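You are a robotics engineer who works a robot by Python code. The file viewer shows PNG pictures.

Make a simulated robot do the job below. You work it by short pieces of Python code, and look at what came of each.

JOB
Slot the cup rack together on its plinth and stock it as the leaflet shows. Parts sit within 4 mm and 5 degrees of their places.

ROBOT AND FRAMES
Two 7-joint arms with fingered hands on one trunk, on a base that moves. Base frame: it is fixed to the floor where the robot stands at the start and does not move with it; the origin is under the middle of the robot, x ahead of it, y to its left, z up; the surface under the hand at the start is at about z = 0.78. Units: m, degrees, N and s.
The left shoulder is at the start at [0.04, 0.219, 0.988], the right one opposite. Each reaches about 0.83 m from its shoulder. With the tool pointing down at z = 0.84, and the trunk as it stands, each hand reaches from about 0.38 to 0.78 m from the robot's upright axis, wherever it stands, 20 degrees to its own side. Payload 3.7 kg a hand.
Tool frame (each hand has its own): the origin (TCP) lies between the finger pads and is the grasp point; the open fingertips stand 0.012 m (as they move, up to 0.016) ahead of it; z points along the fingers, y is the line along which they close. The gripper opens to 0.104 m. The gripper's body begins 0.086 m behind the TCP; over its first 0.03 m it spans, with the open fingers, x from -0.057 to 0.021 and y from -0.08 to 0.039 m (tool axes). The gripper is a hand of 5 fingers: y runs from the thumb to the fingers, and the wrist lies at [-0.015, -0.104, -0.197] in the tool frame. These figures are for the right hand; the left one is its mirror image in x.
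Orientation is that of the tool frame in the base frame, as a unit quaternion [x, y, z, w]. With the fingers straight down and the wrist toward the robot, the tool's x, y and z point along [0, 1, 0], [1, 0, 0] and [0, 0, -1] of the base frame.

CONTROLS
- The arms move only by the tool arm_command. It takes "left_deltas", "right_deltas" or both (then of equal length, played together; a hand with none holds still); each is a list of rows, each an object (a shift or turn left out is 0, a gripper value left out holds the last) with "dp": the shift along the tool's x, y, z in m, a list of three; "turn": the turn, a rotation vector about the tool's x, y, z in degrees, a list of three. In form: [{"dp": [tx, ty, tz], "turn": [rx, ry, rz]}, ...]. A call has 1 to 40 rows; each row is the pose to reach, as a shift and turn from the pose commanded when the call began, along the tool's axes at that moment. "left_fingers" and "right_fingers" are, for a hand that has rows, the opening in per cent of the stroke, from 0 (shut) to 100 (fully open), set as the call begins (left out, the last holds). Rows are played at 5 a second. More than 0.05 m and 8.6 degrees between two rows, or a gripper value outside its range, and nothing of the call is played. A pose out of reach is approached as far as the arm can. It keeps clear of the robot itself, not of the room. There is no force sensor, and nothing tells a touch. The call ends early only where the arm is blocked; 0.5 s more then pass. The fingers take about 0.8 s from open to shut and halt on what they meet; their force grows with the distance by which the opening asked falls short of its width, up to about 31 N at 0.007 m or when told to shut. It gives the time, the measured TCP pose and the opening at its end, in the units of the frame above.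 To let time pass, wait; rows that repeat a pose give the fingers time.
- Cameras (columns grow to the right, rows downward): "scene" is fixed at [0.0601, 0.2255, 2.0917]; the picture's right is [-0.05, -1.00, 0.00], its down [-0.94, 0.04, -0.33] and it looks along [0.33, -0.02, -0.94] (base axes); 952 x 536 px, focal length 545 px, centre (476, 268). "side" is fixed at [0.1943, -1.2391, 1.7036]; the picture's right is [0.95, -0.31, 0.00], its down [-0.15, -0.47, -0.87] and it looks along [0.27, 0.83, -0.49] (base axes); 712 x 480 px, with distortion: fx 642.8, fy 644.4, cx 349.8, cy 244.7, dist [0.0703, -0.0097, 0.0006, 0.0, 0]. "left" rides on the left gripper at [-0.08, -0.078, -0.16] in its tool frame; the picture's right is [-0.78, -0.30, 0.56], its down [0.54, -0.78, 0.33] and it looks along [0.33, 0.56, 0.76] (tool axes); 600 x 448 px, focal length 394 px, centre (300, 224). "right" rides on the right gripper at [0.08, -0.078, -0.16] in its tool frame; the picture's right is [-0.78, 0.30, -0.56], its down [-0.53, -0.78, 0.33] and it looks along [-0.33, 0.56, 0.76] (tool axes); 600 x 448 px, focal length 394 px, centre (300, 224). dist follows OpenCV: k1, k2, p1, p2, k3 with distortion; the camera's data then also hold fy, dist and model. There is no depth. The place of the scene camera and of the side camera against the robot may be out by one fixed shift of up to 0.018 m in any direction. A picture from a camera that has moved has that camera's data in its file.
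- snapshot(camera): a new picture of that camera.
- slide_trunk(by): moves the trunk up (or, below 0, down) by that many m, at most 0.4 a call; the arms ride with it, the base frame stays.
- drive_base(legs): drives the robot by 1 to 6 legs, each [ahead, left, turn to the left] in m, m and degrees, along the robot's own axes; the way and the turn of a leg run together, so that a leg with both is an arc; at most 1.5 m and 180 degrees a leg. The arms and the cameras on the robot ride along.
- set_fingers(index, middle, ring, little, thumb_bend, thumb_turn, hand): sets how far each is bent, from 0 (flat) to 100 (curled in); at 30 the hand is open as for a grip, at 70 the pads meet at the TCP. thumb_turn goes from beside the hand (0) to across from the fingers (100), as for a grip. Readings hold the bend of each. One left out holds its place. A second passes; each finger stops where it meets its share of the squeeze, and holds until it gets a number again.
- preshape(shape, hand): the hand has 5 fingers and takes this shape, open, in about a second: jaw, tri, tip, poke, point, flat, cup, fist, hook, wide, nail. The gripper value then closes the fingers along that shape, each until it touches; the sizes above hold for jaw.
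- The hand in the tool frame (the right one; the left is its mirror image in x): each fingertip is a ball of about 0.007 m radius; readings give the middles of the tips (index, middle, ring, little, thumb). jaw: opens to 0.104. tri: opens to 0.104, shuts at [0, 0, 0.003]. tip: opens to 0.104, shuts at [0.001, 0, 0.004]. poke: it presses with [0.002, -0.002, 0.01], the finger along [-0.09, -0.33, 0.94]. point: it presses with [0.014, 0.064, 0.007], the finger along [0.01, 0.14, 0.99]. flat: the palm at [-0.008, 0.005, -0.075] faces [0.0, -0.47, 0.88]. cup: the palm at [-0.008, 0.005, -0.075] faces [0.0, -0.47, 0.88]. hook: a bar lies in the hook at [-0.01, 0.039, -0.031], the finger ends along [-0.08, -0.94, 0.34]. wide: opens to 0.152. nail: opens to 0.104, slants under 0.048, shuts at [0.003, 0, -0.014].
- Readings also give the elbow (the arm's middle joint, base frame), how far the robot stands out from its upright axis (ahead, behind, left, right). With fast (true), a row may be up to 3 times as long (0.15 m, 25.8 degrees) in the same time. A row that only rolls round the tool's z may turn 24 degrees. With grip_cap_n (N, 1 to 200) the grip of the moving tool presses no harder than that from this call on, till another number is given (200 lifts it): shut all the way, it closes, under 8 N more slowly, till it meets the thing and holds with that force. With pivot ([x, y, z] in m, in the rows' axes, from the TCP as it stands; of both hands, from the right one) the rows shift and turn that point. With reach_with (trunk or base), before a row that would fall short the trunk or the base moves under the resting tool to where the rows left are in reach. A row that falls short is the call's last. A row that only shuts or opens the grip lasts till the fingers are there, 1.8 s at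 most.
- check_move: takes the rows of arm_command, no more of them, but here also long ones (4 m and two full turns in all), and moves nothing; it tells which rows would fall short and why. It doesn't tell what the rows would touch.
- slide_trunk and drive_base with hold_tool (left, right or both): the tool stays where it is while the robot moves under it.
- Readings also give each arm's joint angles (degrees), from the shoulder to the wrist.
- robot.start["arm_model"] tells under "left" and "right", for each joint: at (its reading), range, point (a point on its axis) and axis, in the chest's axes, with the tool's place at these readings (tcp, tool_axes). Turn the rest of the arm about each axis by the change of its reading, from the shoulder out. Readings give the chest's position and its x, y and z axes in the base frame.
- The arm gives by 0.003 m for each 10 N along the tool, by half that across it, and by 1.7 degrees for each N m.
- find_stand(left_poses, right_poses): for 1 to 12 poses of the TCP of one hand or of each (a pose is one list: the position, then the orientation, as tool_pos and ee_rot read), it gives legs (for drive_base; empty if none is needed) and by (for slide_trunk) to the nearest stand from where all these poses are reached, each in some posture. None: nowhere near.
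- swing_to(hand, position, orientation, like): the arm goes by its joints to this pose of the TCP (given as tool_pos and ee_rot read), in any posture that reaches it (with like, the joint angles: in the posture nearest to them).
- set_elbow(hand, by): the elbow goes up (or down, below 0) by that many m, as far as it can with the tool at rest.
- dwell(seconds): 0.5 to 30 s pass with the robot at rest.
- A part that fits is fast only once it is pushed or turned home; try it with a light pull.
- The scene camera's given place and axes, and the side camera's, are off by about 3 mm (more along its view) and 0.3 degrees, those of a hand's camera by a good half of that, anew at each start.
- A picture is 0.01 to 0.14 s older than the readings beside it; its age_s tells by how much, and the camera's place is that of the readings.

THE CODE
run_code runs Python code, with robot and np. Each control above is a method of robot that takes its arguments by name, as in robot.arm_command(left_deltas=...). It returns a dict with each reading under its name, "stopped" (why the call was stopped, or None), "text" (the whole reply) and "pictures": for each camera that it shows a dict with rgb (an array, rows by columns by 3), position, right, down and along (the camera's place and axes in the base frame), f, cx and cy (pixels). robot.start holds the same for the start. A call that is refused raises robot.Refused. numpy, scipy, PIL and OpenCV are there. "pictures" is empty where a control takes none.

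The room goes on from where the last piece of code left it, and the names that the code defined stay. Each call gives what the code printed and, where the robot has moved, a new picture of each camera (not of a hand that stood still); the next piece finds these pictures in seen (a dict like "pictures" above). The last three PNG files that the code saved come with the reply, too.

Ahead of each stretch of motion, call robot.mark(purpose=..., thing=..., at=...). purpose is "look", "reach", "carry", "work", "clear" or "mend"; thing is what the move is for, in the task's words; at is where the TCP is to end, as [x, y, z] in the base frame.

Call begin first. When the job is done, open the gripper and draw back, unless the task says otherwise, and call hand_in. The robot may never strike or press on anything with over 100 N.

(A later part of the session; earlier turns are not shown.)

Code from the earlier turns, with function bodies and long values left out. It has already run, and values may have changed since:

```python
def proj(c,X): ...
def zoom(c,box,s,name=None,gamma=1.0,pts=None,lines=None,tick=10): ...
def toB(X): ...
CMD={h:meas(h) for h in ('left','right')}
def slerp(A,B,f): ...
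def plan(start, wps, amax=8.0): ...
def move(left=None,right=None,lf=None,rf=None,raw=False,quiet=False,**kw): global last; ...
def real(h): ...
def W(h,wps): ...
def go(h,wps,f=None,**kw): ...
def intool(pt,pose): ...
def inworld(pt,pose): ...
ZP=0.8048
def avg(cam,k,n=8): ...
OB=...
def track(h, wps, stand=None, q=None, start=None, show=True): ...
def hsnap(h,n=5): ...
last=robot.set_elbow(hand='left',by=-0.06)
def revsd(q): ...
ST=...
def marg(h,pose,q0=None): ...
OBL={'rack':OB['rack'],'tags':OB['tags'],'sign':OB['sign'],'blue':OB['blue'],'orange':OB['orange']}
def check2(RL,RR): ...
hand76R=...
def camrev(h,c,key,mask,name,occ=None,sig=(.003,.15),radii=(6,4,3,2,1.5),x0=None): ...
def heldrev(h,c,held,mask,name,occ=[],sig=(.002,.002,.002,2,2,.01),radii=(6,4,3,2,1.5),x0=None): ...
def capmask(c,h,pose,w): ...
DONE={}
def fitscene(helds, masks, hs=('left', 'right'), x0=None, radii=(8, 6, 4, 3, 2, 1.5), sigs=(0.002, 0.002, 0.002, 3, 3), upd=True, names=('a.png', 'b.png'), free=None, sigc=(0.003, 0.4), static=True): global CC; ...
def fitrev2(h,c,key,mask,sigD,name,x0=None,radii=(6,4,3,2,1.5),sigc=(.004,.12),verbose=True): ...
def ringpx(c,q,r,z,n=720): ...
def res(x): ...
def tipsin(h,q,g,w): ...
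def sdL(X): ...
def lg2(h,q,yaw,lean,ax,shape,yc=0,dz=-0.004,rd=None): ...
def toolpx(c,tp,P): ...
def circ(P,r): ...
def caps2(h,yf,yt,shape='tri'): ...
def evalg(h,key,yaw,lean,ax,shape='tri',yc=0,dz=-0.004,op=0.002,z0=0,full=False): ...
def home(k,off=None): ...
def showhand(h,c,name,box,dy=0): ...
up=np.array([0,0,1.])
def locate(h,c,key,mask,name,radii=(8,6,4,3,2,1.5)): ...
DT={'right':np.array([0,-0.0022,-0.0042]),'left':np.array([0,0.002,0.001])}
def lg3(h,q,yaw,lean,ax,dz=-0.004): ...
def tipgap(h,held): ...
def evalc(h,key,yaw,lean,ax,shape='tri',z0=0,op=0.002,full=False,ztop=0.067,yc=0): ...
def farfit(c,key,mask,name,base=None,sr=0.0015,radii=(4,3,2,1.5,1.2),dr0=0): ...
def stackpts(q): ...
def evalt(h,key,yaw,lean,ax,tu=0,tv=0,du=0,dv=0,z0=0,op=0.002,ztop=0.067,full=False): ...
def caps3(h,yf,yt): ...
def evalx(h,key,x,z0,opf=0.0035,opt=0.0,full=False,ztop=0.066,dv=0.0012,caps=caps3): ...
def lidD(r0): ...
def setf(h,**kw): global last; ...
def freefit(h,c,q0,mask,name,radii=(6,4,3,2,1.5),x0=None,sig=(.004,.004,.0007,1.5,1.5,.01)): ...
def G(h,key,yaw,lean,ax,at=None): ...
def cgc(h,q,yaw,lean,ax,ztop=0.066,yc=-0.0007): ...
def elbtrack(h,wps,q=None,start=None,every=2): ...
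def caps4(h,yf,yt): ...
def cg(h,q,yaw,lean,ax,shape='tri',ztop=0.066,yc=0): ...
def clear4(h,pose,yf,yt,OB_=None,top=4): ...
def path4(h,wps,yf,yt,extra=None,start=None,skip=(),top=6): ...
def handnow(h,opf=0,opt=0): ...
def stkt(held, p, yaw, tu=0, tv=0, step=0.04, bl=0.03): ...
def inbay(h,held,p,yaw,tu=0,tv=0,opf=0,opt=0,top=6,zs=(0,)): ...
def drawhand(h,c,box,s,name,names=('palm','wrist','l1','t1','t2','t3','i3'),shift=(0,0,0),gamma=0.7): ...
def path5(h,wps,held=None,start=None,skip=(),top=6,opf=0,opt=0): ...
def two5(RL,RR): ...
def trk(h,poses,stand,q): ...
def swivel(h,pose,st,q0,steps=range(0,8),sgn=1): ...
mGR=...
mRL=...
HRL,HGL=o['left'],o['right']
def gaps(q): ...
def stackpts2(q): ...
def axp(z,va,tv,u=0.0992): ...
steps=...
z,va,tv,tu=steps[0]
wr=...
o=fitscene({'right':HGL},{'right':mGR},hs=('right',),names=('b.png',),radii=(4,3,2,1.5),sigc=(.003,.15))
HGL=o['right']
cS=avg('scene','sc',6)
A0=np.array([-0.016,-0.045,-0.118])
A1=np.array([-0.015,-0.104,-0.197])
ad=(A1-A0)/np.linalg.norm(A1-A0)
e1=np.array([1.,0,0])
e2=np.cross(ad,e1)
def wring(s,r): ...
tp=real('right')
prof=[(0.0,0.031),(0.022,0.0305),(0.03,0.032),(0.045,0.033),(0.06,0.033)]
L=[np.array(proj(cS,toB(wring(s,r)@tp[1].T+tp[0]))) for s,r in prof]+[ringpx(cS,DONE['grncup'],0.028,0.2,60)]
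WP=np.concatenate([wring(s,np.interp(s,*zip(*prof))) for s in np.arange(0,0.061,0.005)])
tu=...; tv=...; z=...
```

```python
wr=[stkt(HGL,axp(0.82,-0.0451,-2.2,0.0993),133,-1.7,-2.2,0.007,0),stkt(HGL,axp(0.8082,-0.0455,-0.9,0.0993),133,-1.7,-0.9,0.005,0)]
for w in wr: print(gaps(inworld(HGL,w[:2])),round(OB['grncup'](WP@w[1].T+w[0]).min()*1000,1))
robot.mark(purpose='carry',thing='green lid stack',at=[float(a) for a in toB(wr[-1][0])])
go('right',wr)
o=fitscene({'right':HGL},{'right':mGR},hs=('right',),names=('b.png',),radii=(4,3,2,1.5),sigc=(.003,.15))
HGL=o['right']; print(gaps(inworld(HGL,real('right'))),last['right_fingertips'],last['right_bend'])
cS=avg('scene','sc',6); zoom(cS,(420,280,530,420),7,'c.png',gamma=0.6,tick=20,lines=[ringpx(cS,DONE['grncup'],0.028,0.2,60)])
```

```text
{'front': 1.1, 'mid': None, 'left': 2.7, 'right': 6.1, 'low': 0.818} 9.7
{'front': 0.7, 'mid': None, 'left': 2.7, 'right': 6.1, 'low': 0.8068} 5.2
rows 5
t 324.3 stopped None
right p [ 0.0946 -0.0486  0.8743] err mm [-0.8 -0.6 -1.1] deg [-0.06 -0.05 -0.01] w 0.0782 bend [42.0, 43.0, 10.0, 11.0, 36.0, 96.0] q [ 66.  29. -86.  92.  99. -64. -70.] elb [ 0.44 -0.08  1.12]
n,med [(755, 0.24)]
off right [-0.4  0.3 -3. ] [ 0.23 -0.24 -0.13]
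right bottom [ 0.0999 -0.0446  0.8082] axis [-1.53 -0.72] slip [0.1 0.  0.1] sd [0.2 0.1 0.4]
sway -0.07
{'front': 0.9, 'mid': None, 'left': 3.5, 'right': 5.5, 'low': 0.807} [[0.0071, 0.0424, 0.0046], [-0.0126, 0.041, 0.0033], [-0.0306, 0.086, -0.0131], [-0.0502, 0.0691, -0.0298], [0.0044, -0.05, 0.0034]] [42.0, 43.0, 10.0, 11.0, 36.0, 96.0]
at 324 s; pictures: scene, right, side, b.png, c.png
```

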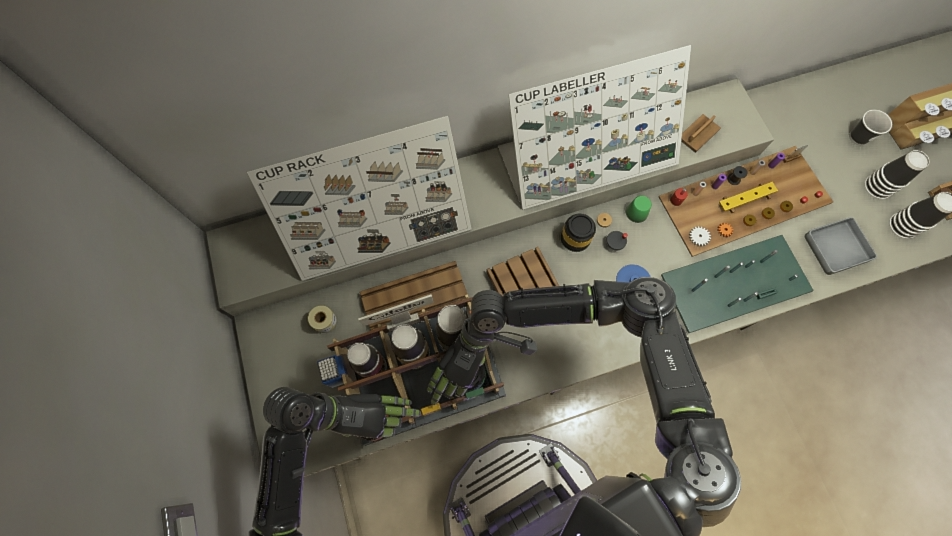

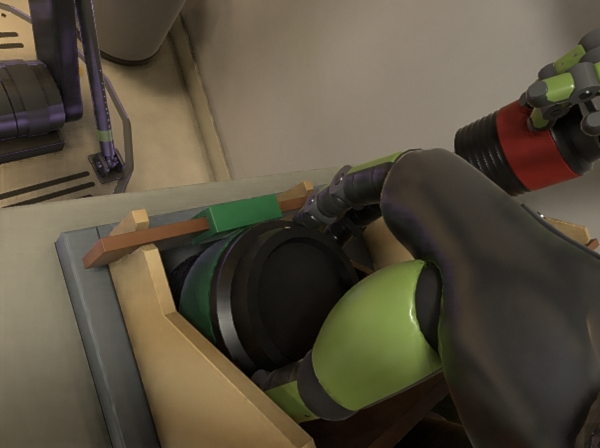

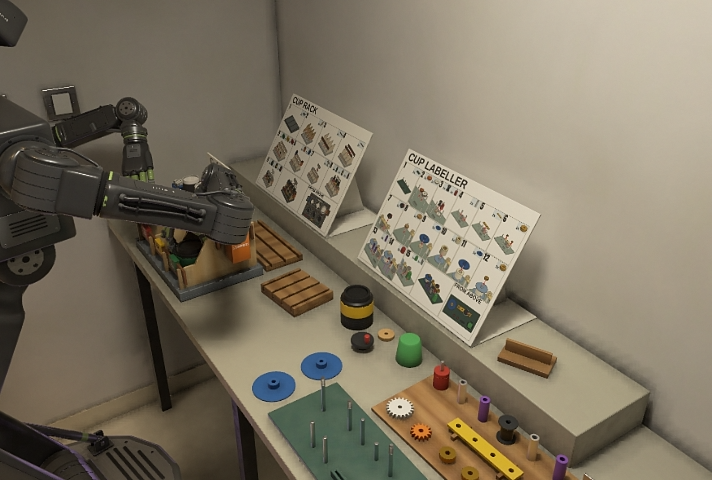

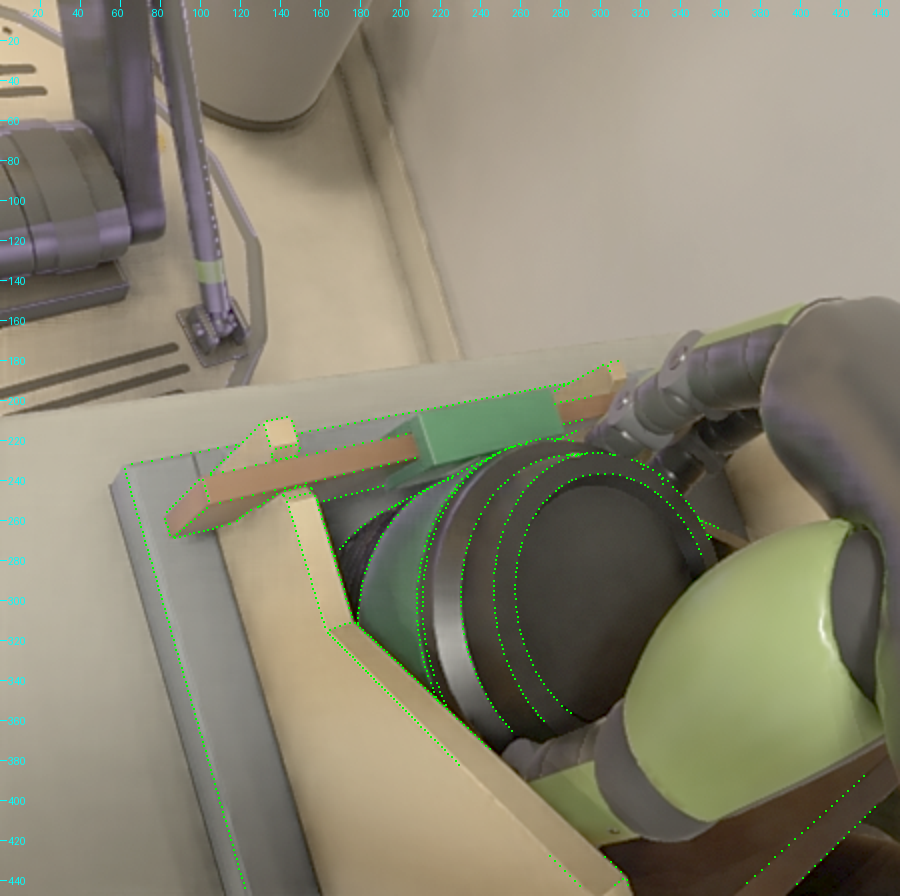

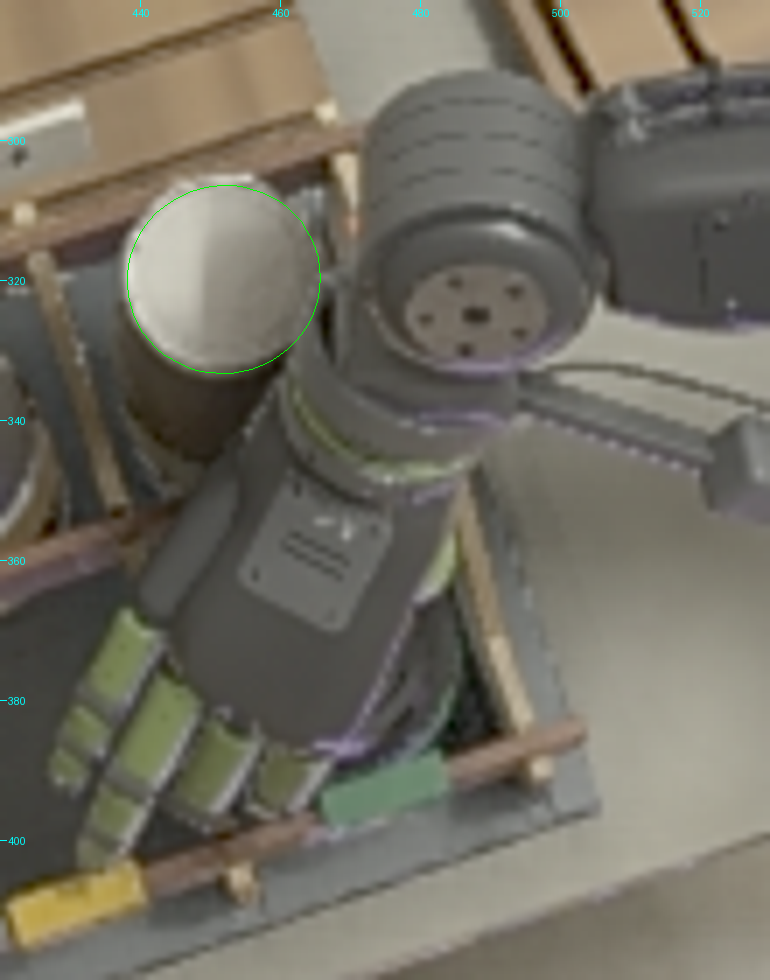

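```python
qGL=inworld(HGL,real('right'))
robot.mark(purpose='clear',thing='green lid stack',at=[float(a) for a in toB(real('right')[0])])
setf('right',index=38.5,middle=40,thumb_bend=36,thumb_turn=96.5)
q0=dict(qGL,p=np.r_[qGL['p'][:2]+[-0.001,-0.001],ZP],R=np.eye(3))
o2=fitscene({},{'right':mGR},hs=('right',),names=('b.png',),radii=(8,6,4,3,2,1.5),sigc=(.002,.12),free={'grnlid':q0})
print(gaps(o2['grnlid']),tipgap('right',intool(o2['grnlid'],real('right'))))
```

```text
t 325.6 stopped None
right p [ 0.094  -0.0468  0.8758] err mm [-1.4  1.2  0.4] deg [ 0.08 -0.14  0.08] w 0.0852 bend [38.0, 40.0, 10.0, 11.0, 34.0, 95.0] q [ 66.  29. -86.  92.  99. -64. -70.] elb [ 0.44 -0.08  1.12]
[[0.0057, 0.0478, 0.0052], [-0.0104, 0.0455, 0.0029], [-0.0306, 0.086, -0.0131], [-0.0502, 0.0691, -0.0298], [0.0047, -0.0533, 0.0032]]
n,med [(772, 0.26)]
off right [-0.6  0.  -3.2] [ 0.24 -0.19 -0.07]
grnlid bottom [ 0.0985 -0.0465  0.8056] axis [-0.03  0.02] slip [-0.4 -0.9  0.8] sd [0.3 0.1 0.3]
sway 0.06
{'front': -0.3, 'mid': None, 'left': 3.9, 'right': 6.9, 'low': 0.8055} [[49.4, -18.5, 7.8], [48.4, -14.7, 6.9], [51.9, -12.1, 10.7]]
at 326 s; pictures: scene, right, side, b.png
```

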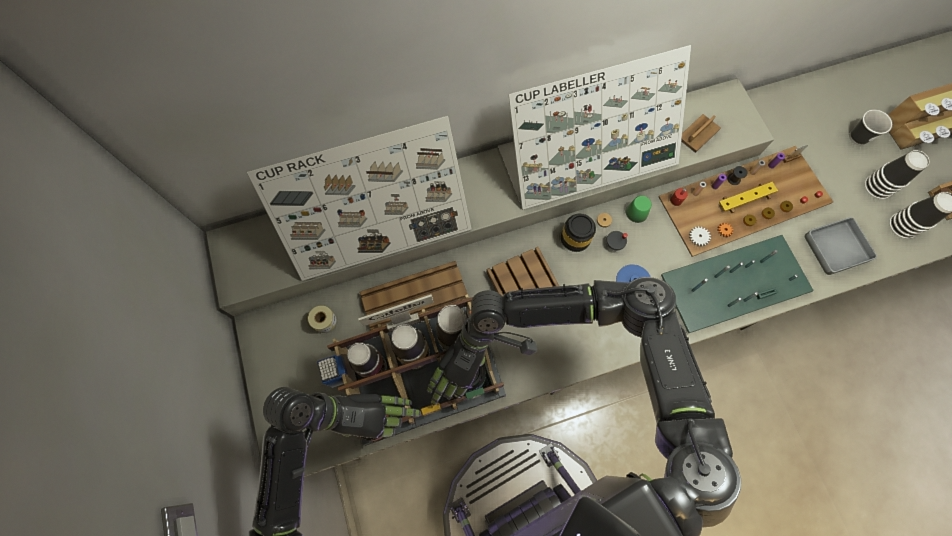

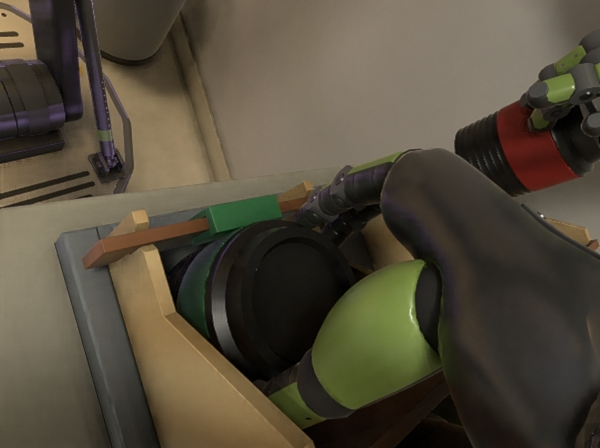

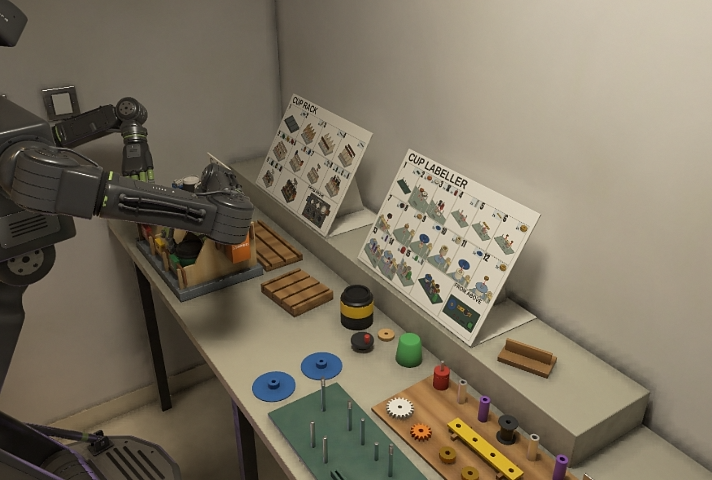

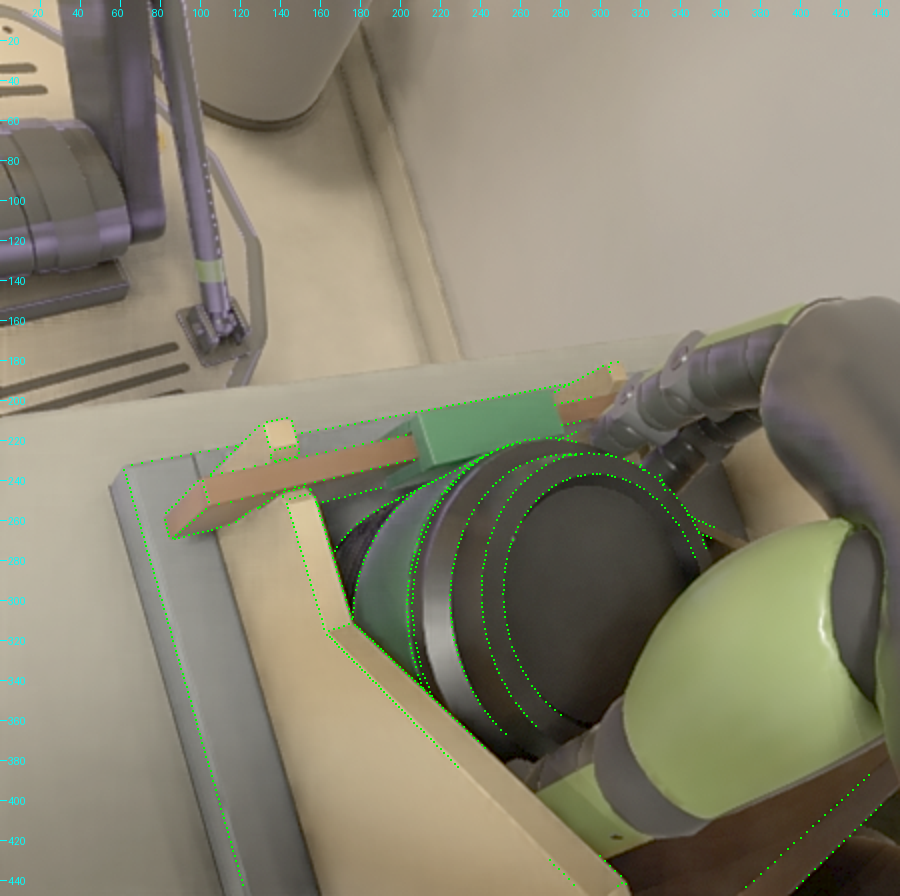

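```python
q=o2['grnlid']; q['R']=np.eye(3); q['p'][2]=ZP; DONE['grnlid']=q
def hullsd(q):
    D=dict(q['D']); D['z3']=0.067; D['z4']=0.074; D['rd0']=D['r0']+(D['rd1']-D['r0'])*(0.074-0.067)/(D['zt']-0.067); return revsd(dict(q,D=D))
OB['grnlid']=hullsd(q); OB['yellid']=hullsd(ST['yellid'])
XC=0.001
gYL=cgc('right',ST['yellid'],72,6,-0.3,ztop=0.0645,yc=-0.003)
print(marg('right',gYL))
pR,RR_=real('right')
wr=[(pR+[-0.0015,-0.0015,0.003],RR_,0.003,0.001),(pR+[-0.003,-0.008,0.022],RR_,0.01,0.004),(pR+[0.004,-0.035,0.06],RR_,0.02,0.015),(np.array([0.22,-0.07,0.965]),slerp(RR_,gYL[1],0.25),0.04,0.04),(gYL[0]+[-0.02,-0.03,0.09],gYL[1],0.04,0.03),(gYL[0]+up*0.045,gYL[1],0.02,0)]
path5('right',wr,top=9); track('right',wr); path5('right',[(gYL[0],gYL[1],0.01,0)],start=wr[-1][:2])
for w in plan(real('right'),wr)[:7]:
    P,r,nm=handnow('right'); X=P@w[1].T+w[0]; d=OB['rack'](X)-r; d2=OB['grnlid'](X)-r; print(np.round((w[0]-pR)*1000),round(d.min()*1000,1),nm[d.argmin()],round(d2.min()*1000,1),nm[d2.argmin()],round(OB['grncup'](WP@w[1].T+w[0]).min()*1000,1))
wl=[stkt(HRL,[-0.102,-0.062,0.88],-128,1.0,0,0.015,0.01),stkt(HRL,[-0.1,-0.0475,0.875],-130,1.0,0,0.01,0)]
path5('left',wl,HRL); elbtrack('left',wl)
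RLs=[CMD['left']]*7+plan(CMD['left'],W('left',wl)); RRs=plan(CMD['right'],W('right',wr))
print(two5([real('left')]*7+plan(real('left'),wl),plan(real('right'),wr))); check2(RLs,RRs)
```

```text
(19, [0.5, -0.1, 1.13])
right 22 rows [(-1.4, 'rack', 't2', 0), (0.9, 'grnlid', 'm3', 0), (3.6, 'grncup', 'wrist', 0), (9.3, 'tags', 'i3', 0), (24.6, 'orange', 'r3', 12), (25.2, 'yellid', 't3', 21), (32.5, 'leaf2', 'l3', 21), (35.4, 'leaflets', 'l3', 21), (46.8, 'ledge', 'r3', 21)]
right q [ 67.  47. -73.  35. 119. -66. -90.] err 0.0001 margin 28 elbow [ 0.53 -0.12  1.15] min u 0.438 min z 1.12
right 5 rows [(3.6, 'yellid', 't3', 4), (9.7, 'leaf2', 'l3', 4), (13.6, 'ledge', 'r3', 4), (16.4, 'leaflets', 'l3', 4), (54.4, 'table', 'i3', 4), (103.7, 'cone', 't3', 4)]
[-1. -1.  2.] -0.8 t2 1.9 m3 6.3
[-2. -3.  8.] -0.2 t2 3.3 t3 8.5
[-3. -6. 17.] 0.6 t2 5.5 t3 12.8
[ -2. -11.  26.] 0.4 t2 10.2 t3 20.6
[  1. -22.  42.] 4.1 t3 23.9 t3 38.7
[  6. -32.  57.] 18.4 t3 40.1 t3 57.7
[ 29. -32.  67.] 29.0 t3 49.1 m3 73.9
left 5 rows [(9.8, 'load-tags', '', 4), (10.4, 'load-rack', '', 4), (12.2, 'rack', 't3', 4), (28.8, 'load-redcup', '', 4), (43.8, 'redcup', 't3', 4), (46.2, 'blue', 't3', 4)]
   [-0.308, -0.303, 1.072, 12.848]
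   [-0.284, -0.267, 1.075, 7.237]
   [-0.272, -0.251, 1.078, 5.722]
   [-0.272, -0.251, 1.078, 5.722]
[ 60.  56.  49.  41.  32.  30.  51.  81. 113. 144. 173. 206. 245. 289. 332. 377. 415. 441. 459. 474. 486. 495.]
every row is in reach
at 326 s; pictures: scene, side
```

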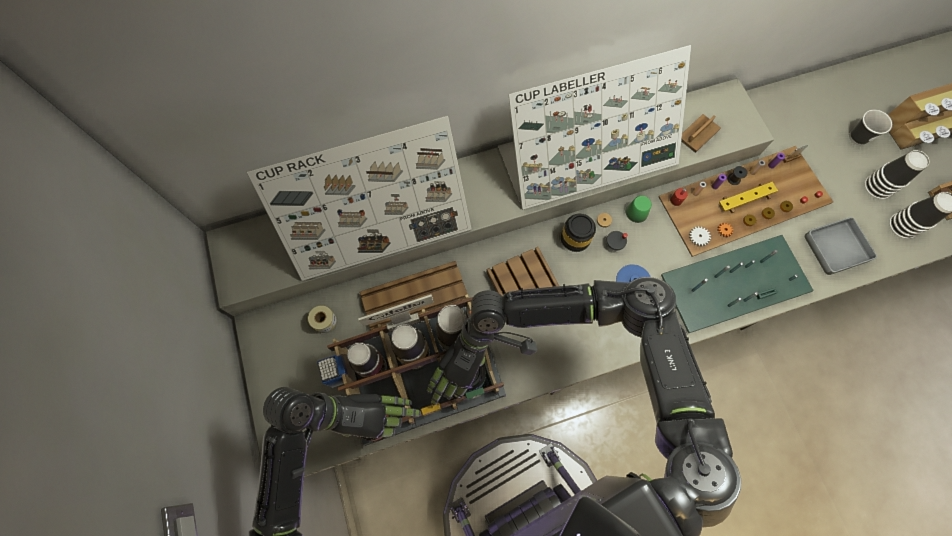

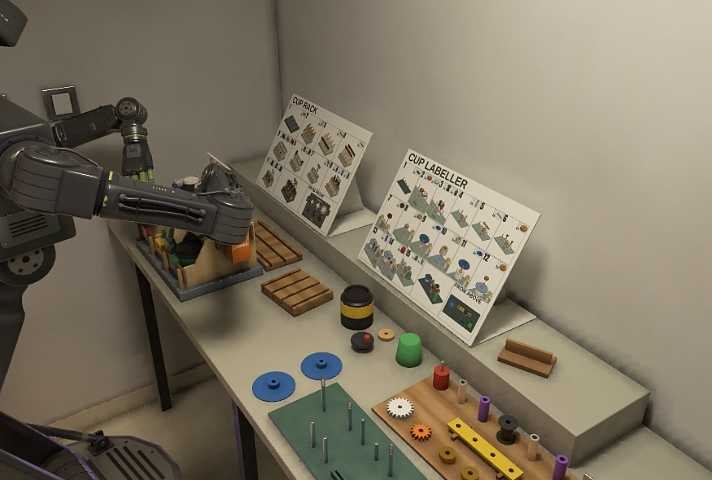

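```python
gYL=cgc('right',ST['yellid'],70,6,-0.3,ztop=0.0645,yc=-0.003)
wr=[(pR+[-0.0028,-0.0005,0.002],RR_,0.002,0.001),(pR+[-0.008,-0.005,0.02],RR_,0.008,0.004),(pR+[-0.005,-0.033,0.06],RR_,0.02,0.015),(np.array([0.22,-0.07,0.968]),slerp(RR_,gYL[1],0.25),0.04,0.04),(gYL[0]+[-0.02,-0.03,0.09],gYL[1],0.04,0.03),(gYL[0]+up*0.045,gYL[1],0.02,0)]
path5('right',wr,top=7)
for w in plan(real('right'),wr)[:8]:
    P,r,nm=handnow('right'); X=P@w[1].T+w[0]; d=OB['rack'](X)-r; d2=OB['grnlid'](X)-r; print(np.round((w[0]-pR)*1000),round(d.min()*1000,1),nm[d.argmin()],round(d2.min()*1000,1),nm[d2.argmin()],round(OB['grncup'](WP@w[1].T+w[0]).min()*1000,1))
RLs=[CMD['left']]*9+plan(CMD['left'],W('left',wl)); RRs=plan(CMD['right'],W('right',wr))
g2=two5([real('left')]*9+plan(real('left'),wl),plan(real('right'),wr)); print(g2)
if check2(RLs,RRs) and g2.min()>18:
    robot.mark(purpose='reach',thing='yellow lid stack (right hand); the left hand carries the red lid stack',at=[float(a) for a in toB(wr[-1][0])])
    move(left=RLs,right=RRs,raw=True)
    o=fitscene({'left':HRL},{'left':mRL},hs=('left',),names=('a.png',),radii=(6,4,3,2,1.5),sigc=(.003,.2))
    cR=hsnap('right')
    qq,cc=fitrev2('right',cR,'yellid',hand76R,dict(r0=.001,z1=.001,z2=.001,z3=.0002,z4=.001,rd0=.001,rd1=.001,zt=.0005,ri=.001),'b.png',radii=(8,6,4,3,2,1.5),sigc=(.003,.12))
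```

```text
right 23 rows [(-1.2, 'rack', 't2', 0), (0.8, 'grnlid', 'm3', 0), (2.9, 'grncup', 'wrist', 0), (9.4, 'tags', 'i3', 0), (24.5, 'orange', 'r3', 13), (25.2, 'yellid', 't3', 22), (30.5, 'leaf2', 'r3', 22)]
[-2. -0.  1.] -0.4 t2 1.6 m3 5.1
[-3. -1.  3.] 0.9 t2 1.6 t3 5.1
[-5. -2.  9.] 2.8 t2 2.5 t3 7.0
[-7. -4. 16.] 5.0 t2 3.5 t3 9.6
[-8. -8. 25.] 5.6 t2 7.3 t3 16.1
[ -6. -19.  41.] 8.1 t3 21.6 t3 34.2
[ -3. -30.  57.] 18.4 t3 37.9 t3 53.6
[ 19. -31.  67.] 24.5 t3 49.9 m3 69.1
[ 61.  60.  54.  47.  39.  28.  22.  41.  75. 109. 143. 171. 205. 241. 285. 328. 372. 413. 441. 459. 474. 487. 496.]
every row is in reach
rows 23
t 331.3 stopped None
left p [-0.0974 -0.0522  0.9434] err mm [-1.8 -0.1  2.1] deg [-0.08 -0.17  0.09] w 0.0643 bend [50.0, 51.0, 10.0, 16.0, 42.0, 97.0] q [  58.   36.  -55.   84.  100. -104.  -96.] elb [-0.29 -0.25  1.1 ]
right p [0.4746 0.2049 0.8905] err mm [0.7 1.  0.2] deg [-0.18  0.09 -0.04] w 0.0866 bend [38.0, 40.0, 10.0, 11.0, 35.0, 95.0] q [ 67.  49. -72.  38. 118. -66. -86.] elb [ 0.54 -0.12  1.15]
n,med [(783, 0.31)]
off left [-1.2  1.1  2.7] [-0.26 -0.    0.29]
left bottom [-0.1    -0.0463  0.8762] axis [0.21 0.64] slip [-0.8 -0.1  0.8] sd [0.2 0.1 0.3]
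sway -0.48
n,med [(456, 0.19)]
[1.1 1.4 5. ] [-0.38 -0.    0.01] {'r0': 39.6, 'z1': 33.3, 'z2': 65.2, 'z3': 66.0, 'z4': 73.1, 'rd0': 33.6, 'rd1': 31.5, 'zt': 83.0, 'ri': 26.3}
at 331 s; pictures: scene, right, left, side, a.png, b.png
```

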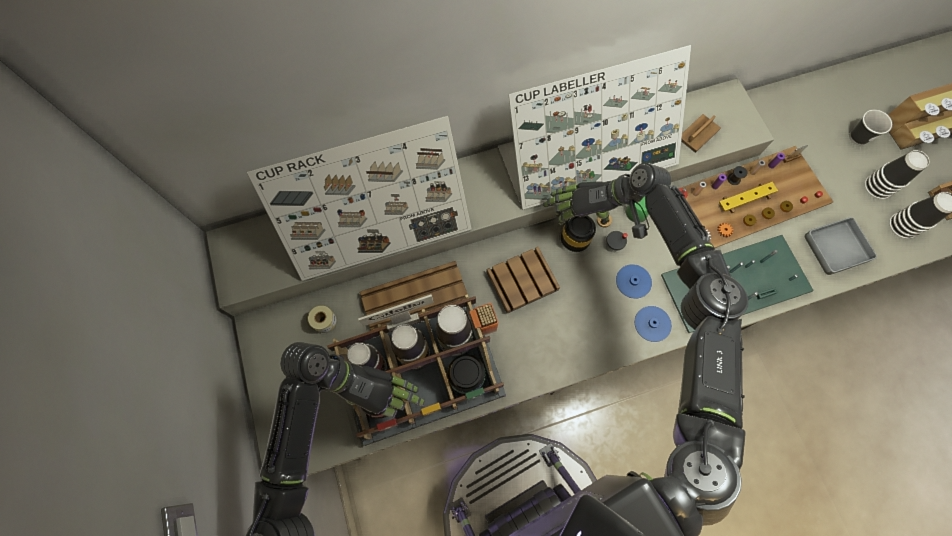

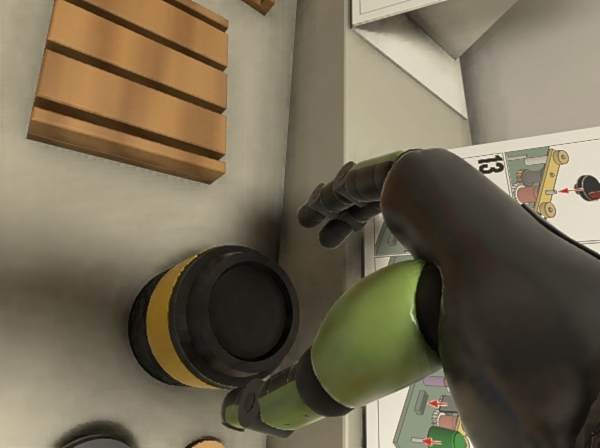

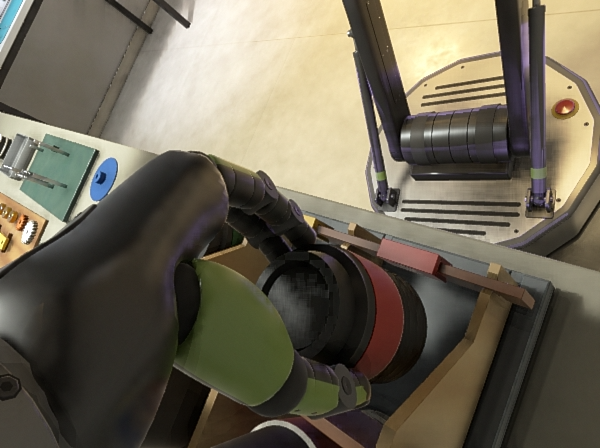

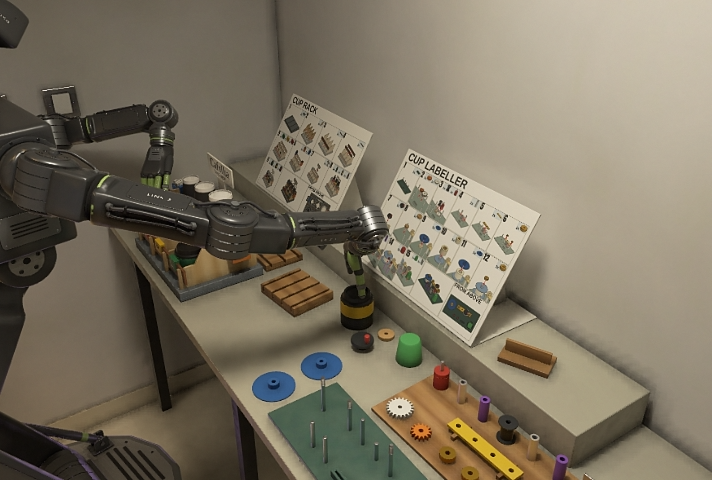

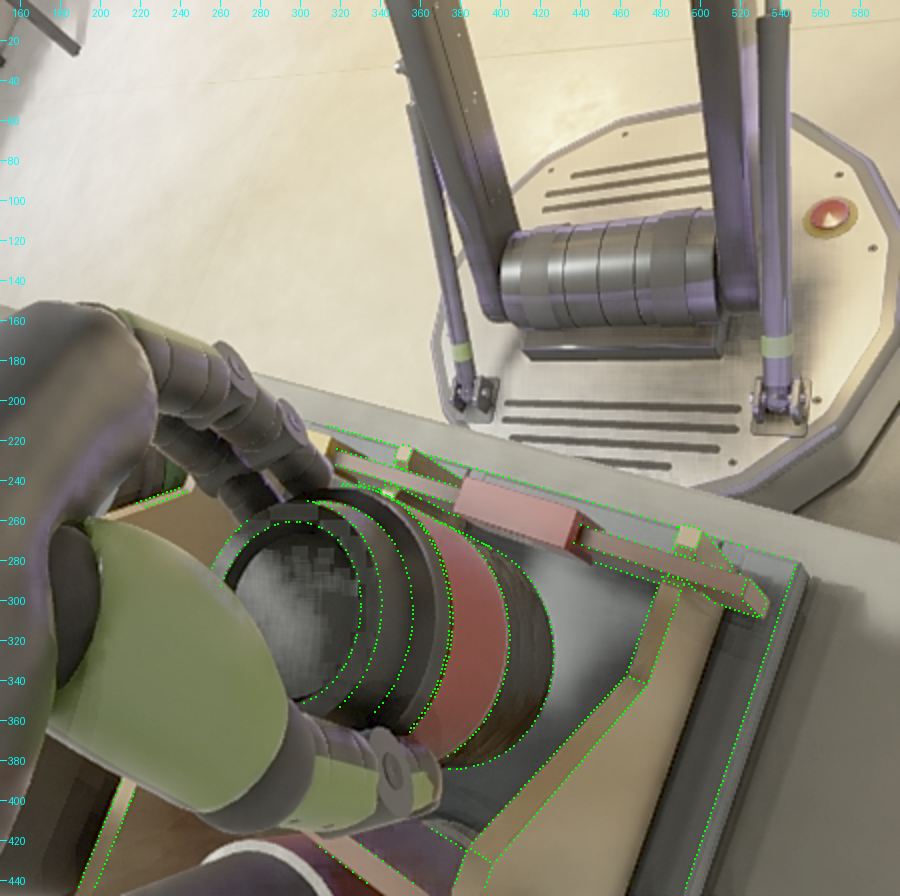

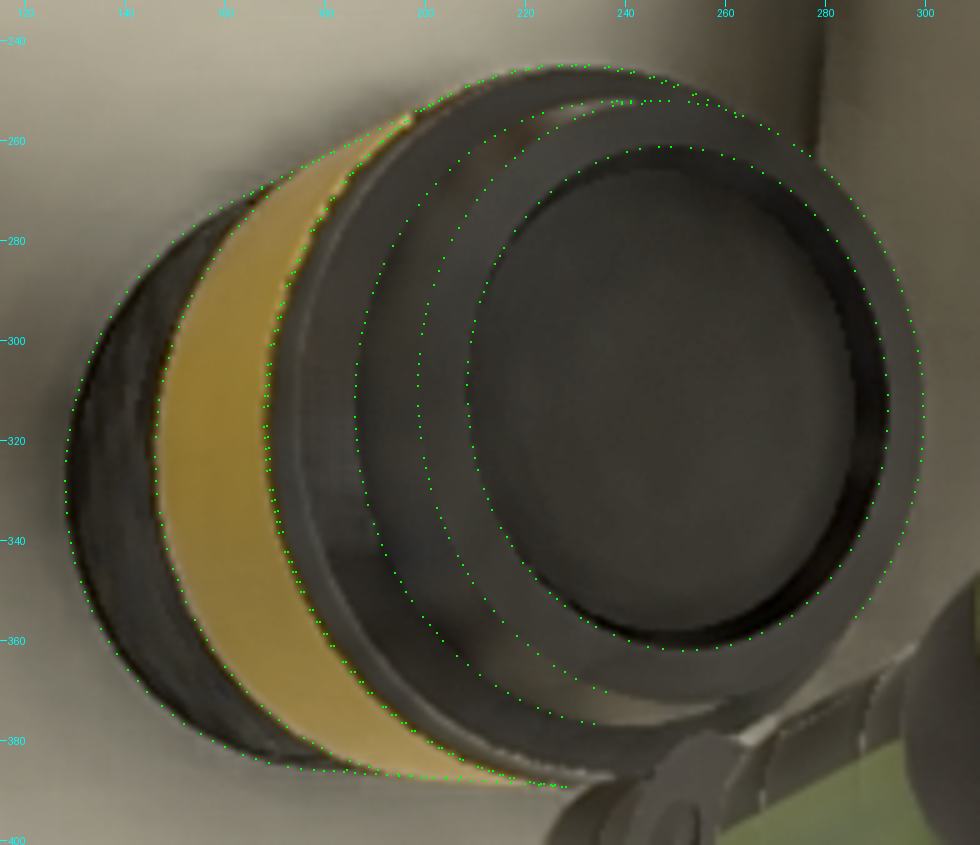

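```python
HRL=o['left']
for k in qq['D']: qq['D'][k]*=0.985
ST['yellid']=qq; OB['yellid']=hullsd(qq)
HYL,_=camrev('right',cR,'yellid',hand76R,None,radii=(6,4,3,2,1.5),x0=np.array([0,0.002,0.002,0,0,0]))
gYL=cgc('right',ST['yellid'],70,6,-0.3,ztop=0.0645,yc=-0.003); print(np.round(gYL[0]-real('right')[0],4))
wr=[(gYL[0]+up*0.03,gYL[1],0.008,0.004),(gYL[0],gYL[1],0.01,0)]; path5('right',wr)
for yaw in (-128,-130,-132):
    for tu in (0.5,1.5):
        print(yaw,tu,inbay('left',HRL,[-0.0998,-0.0471,ZP+0.002],yaw,tu,0,0.005,zs=(0,.01,.02,.035)))
```

```text
n,med [(458, 0.19)]
right yellid [0.6 3.2 1.2] [-0.43  0.    0.02] [0.4 0.3 0.2]
off right [-0.   2.1 -2.9] [-0.2  -0.19 -0.05]
[-0.0006 -0.0021 -0.0453]
right 6 rows [(3.4, 'yellid', 't3', 5), (8.1, 'leaf2', 'l3', 5), (11.1, 'ledge', 'r3', 5), (14.7, 'leaflets', 'l3', 5), (54.4, 'table', 'i3', 5), (104.7, 'cone', 't3', 5)]
-128 0.5 [(2.0, 'm3'), (3.7, 't2'), (4.5, 't3'), (5.0, 'i3'), (5.2, 't1'), (12.2, 'r3')]
-128 1.5 [(0.7, 'm3'), (4.8, 'i3'), (5.1, 't2'), (5.9, 't3'), (7.2, 't1'), (10.6, 'r3')]
-130 0.5 [(2.5, 'm3'), (4.2, 'i3'), (4.4, 't2'), (5.2, 't3'), (5.4, 't1'), (11.6, 'i2')]
-130 1.5 [(1.2, 'm3'), (3.9, 'i3'), (5.9, 't2'), (6.7, 't3'), (7.4, 't1'), (10.0, 'r3')]
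-132 0.5 [(2.8, 'i3'), (3.0, 'm3'), (5.3, 't2'), (5.7, 't1'), (6.1, 't3'), (10.8, 'i2')]
-132 1.5 [(1.8, 'm3'), (3.1, 'i3'), (6.7, 't2'), (7.5, 't3'), (7.8, 't1'), (9.9, 'r3')]
at 331 s; pictures: none, as the robot has not moved
```

```python
wl=[stkt(HRL,[-0.1,-0.0471,0.865],-131,0.4,0,0.008,0),stkt(HRL,[-0.1,-0.0471,ZP+0.005],-131,0.3,0,0.012,0)]
path5('left',wl,HRL)
if check2(plan(CMD['left'],W('left',wl)),plan(CMD['right'],W('right',wr))):
    robot.mark(purpose='carry',thing='red lid stack (left hand); the right hand reaches for the yellow lid stack',at=[float(a) for a in toB(wl[-1][0])])
    move(left=W('left',wl),right=W('right',wr))
    o=fitscene({'left':HRL},{'left':mRL},hs=('left',),names=('a.png',),radii=(4,3,2,1.5),sigc=(.003,.15))
    print(gaps(inworld(o['left'],real('left'))))
    cR=hsnap('right'); HYL,_=camrev('right',cR,'yellid',hand76R,'b.png',radii=(4,3,2,1.5))
    print(np.round(real('right')[1].T@(gYL[0]-real('right')[0])*1000,1),tipgap('right',HYL),np.round((HYL['p']+HYL['R']@[0,0,0.063]-DT['right'])*1000,1))
```

```text
left 7 rows [(3.6, 'tags', 'i3', 6), (4.3, 'rack', 't2', 6), (4.8, 'load-rack', '', 6), (6.6, 'load-tags', '', 1), (17.0, 'redcup', 'wrist', 6), (27.6, 'load-redcup', '', 0)]
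every row is in reach
rows 7
t 333.8 stopped None
left p [-0.0968 -0.0547  0.8756] err mm [-1.4 -1.2  0.8] deg [ 0.16 -0.09  0.4 ] w 0.0643 bend [50.0, 51.0, 10.0, 16.0, 42.0, 97.0] q [  52.   35.  -57.   81.   94.  -98. -103.] elb [-0.28 -0.26  1.07]
right p [0.4718 0.2029 0.8465] err mm [-1.6  1.   1.5] deg [-0.18 -0.05 -0.02] w 0.0866 bend [38.0, 40.0, 10.0, 11.0, 35.0, 95.0] q [ 63.  45. -70.  32. 118. -63. -91.] elb [ 0.52 -0.12  1.13]
n,med [(706, 0.31)]
off left [-2.3  0.5  2.2] [ 0.02 -0.01  0.42]
left bottom [-0.1001 -0.0473  0.8095] axis [-0.7  -0.26] slip [-0.4  0.   0.2] sd [0.2 0.1 0.3]
sway -0.77
{'front': 6.1, 'mid': None, 'left': 12.0, 'right': 13.0, 'low': 0.809}
n,med [(374, 0.23)]
right yellid [-3.1 -0.9  0.8] [-0.06 -0.07  0.04] [0.4 0.2 0.2]
off right [-3.   1.  -2.3] [-0.26 -0.26 -0.01]
[-2.  -2.4  0.9] [[54.6, -19.4, 15.6], [51.7, -16.4, 12.7], [48.2, -17.6, 9.2]] [-1.  -5.4  4.6]
at 334 s; pictures: scene, right, left, side, a.png, b.png
```

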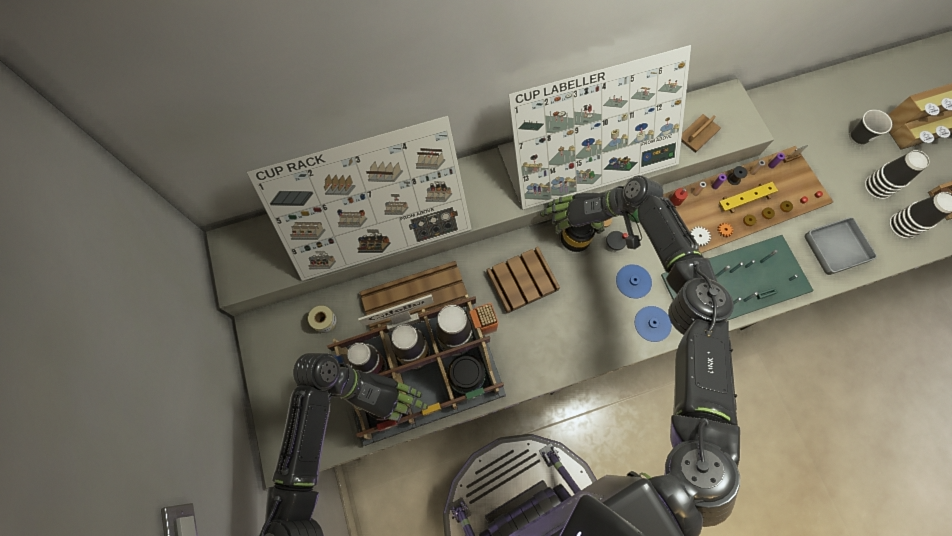

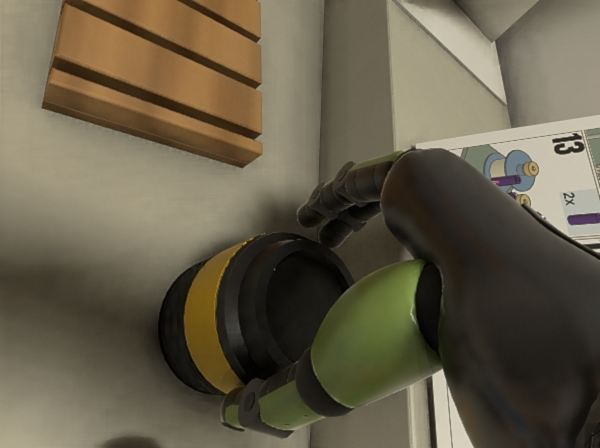

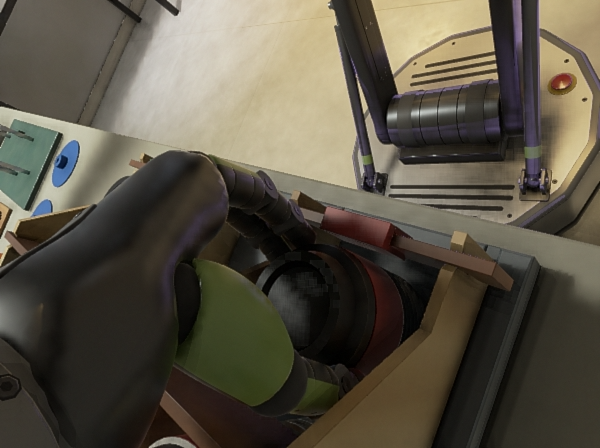

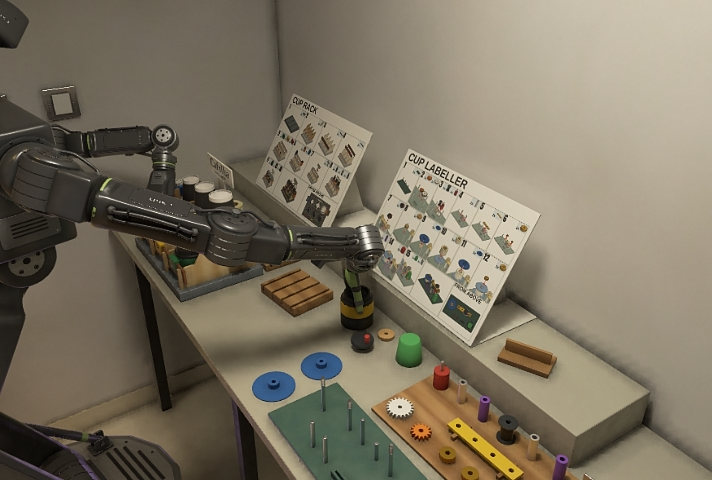

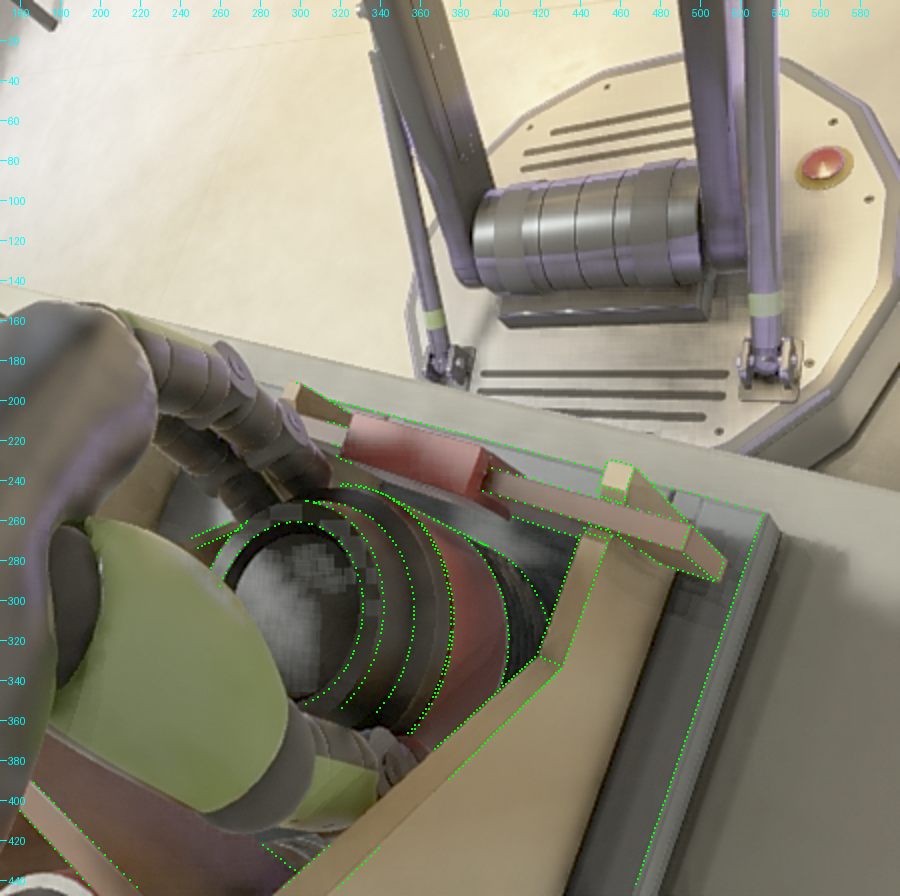

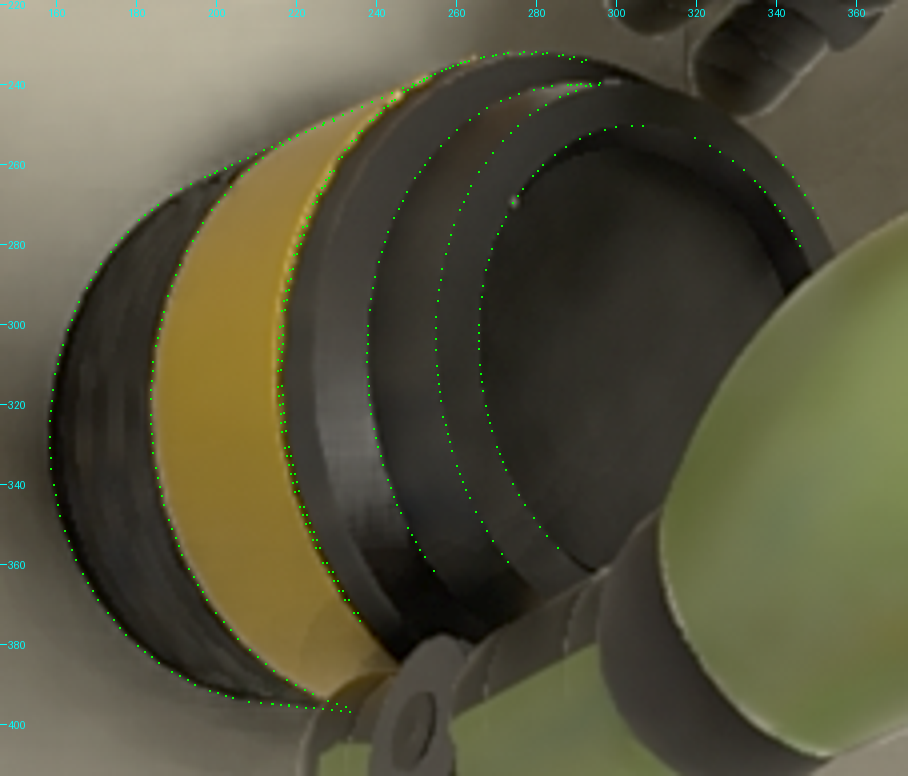

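```python
HRL=o['left']
wl=[stkt(HRL,[-0.1003,-0.0471,ZP+0.001],-131,-0.2,0,0.003,0)]
print(inbay('left',HRL,[-0.1003,-0.0471,ZP+0.001],-131,-0.2,0,0.004,0.001))
robot.mark(purpose='carry',thing='red lid stack',at=[float(a) for a in toB(wl[-1][0])])
go('left',wl)
o=fitscene({'left':HRL},{'left':mRL},hs=('left',),names=('a.png',),radii=(4,3,2,1.5),sigc=(.003,.15)); HRL=o['left']; qRL=inworld(HRL,real('left'))
if np.hypot(qRL['p'][0]+0.1,qRL['p'][1]+0.0471)<0.002 and qRL['p'][2]<ZP+0.003:
    robot.mark(purpose='clear',thing='red lid stack',at=[float(a) for a in toB(real('left')[0])])
    setf('left',index=47,middle=48,thumb_bend=39.8)
    o2=fitscene({},{'left':mRL},hs=('left',),names=('a.png',),radii=(6,4,3,2,1.5),sigc=(.002,.12),free={'redlid':dict(qRL,p=np.r_[qRL['p'][:2],ZP],R=np.eye(3))})
    print(tipgap('left',intool(o2['redlid'],real('left'))))
robot.mark(purpose='reach',thing='yellow lid stack',at=[float(a) for a in toB(real('right')[0])])
setf('right',index=47.7,middle=48.5,thumb_bend=39,thumb_turn=98.5)
cR1=hsnap('right'); HYL1,_=heldrev('right',cR1,HYL,mGR,'b.png',radii=(6,4,3,2,1.5)); print(tipgap('right',HYL1))
```

```text
[(2.4, 'i3'), (3.1, 't2'), (3.4, 'm3'), (3.9, 't3'), (4.2, 't1'), (9.1, 'i2')]
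rows 2
t 334.5 stopped None
left p [-0.0974 -0.0536  0.8734] err mm [-2.2 -0.6  2.3] deg [-0.04 -0.46 -0.07] w 0.0642 bend [50.0, 52.0, 10.0, 16.0, 42.0, 97.0] q [  52.   34.  -58.   79.   94.  -99. -104.] elb [-0.28 -0.26  1.08]
n,med [(693, 0.3)]
off left [-2.5  0.4  3.7] [-0.15 -0.25  0.03]
left bottom [-0.1002 -0.047   0.808 ] axis [-0.83 -0.05] slip [-0.6  0.2  0.7] sd [0.2 0.1 0.3]
sway -0.68
t 335.7 stopped None
right p [0.4721 0.2027 0.8462] err mm [-1.3  0.8  1.2] deg [-0.18 -0.05 -0.02] w 0.0769 bend [46.0, 49.0, 10.0, 11.0, 38.0, 97.0] q [ 63.  45. -70.  32. 118. -63. -91.] elb [ 0.52 -0.12  1.13]
[[0.0055, 0.0378, 0.0042], [-0.0106, 0.0337, 0.0033], [-0.0306, 0.086, -0.0131], [-0.0502, 0.0691, -0.0298], [0.0005, -0.054, 0.0019]]
n,med [(385, 0.24)]
right slip [2.8 0.4 0.9] [ 0.77 -0.06  0.  ] bottom [0.4807 0.2026 0.7805] axis [-0.06 -0.77]
[[46.3, -20.3, 7.2], [42.3, -17.9, 3.2], [46.3, -16.6, 7.2]]
at 336 s; pictures: scene, right, side, a.png, b.png
```

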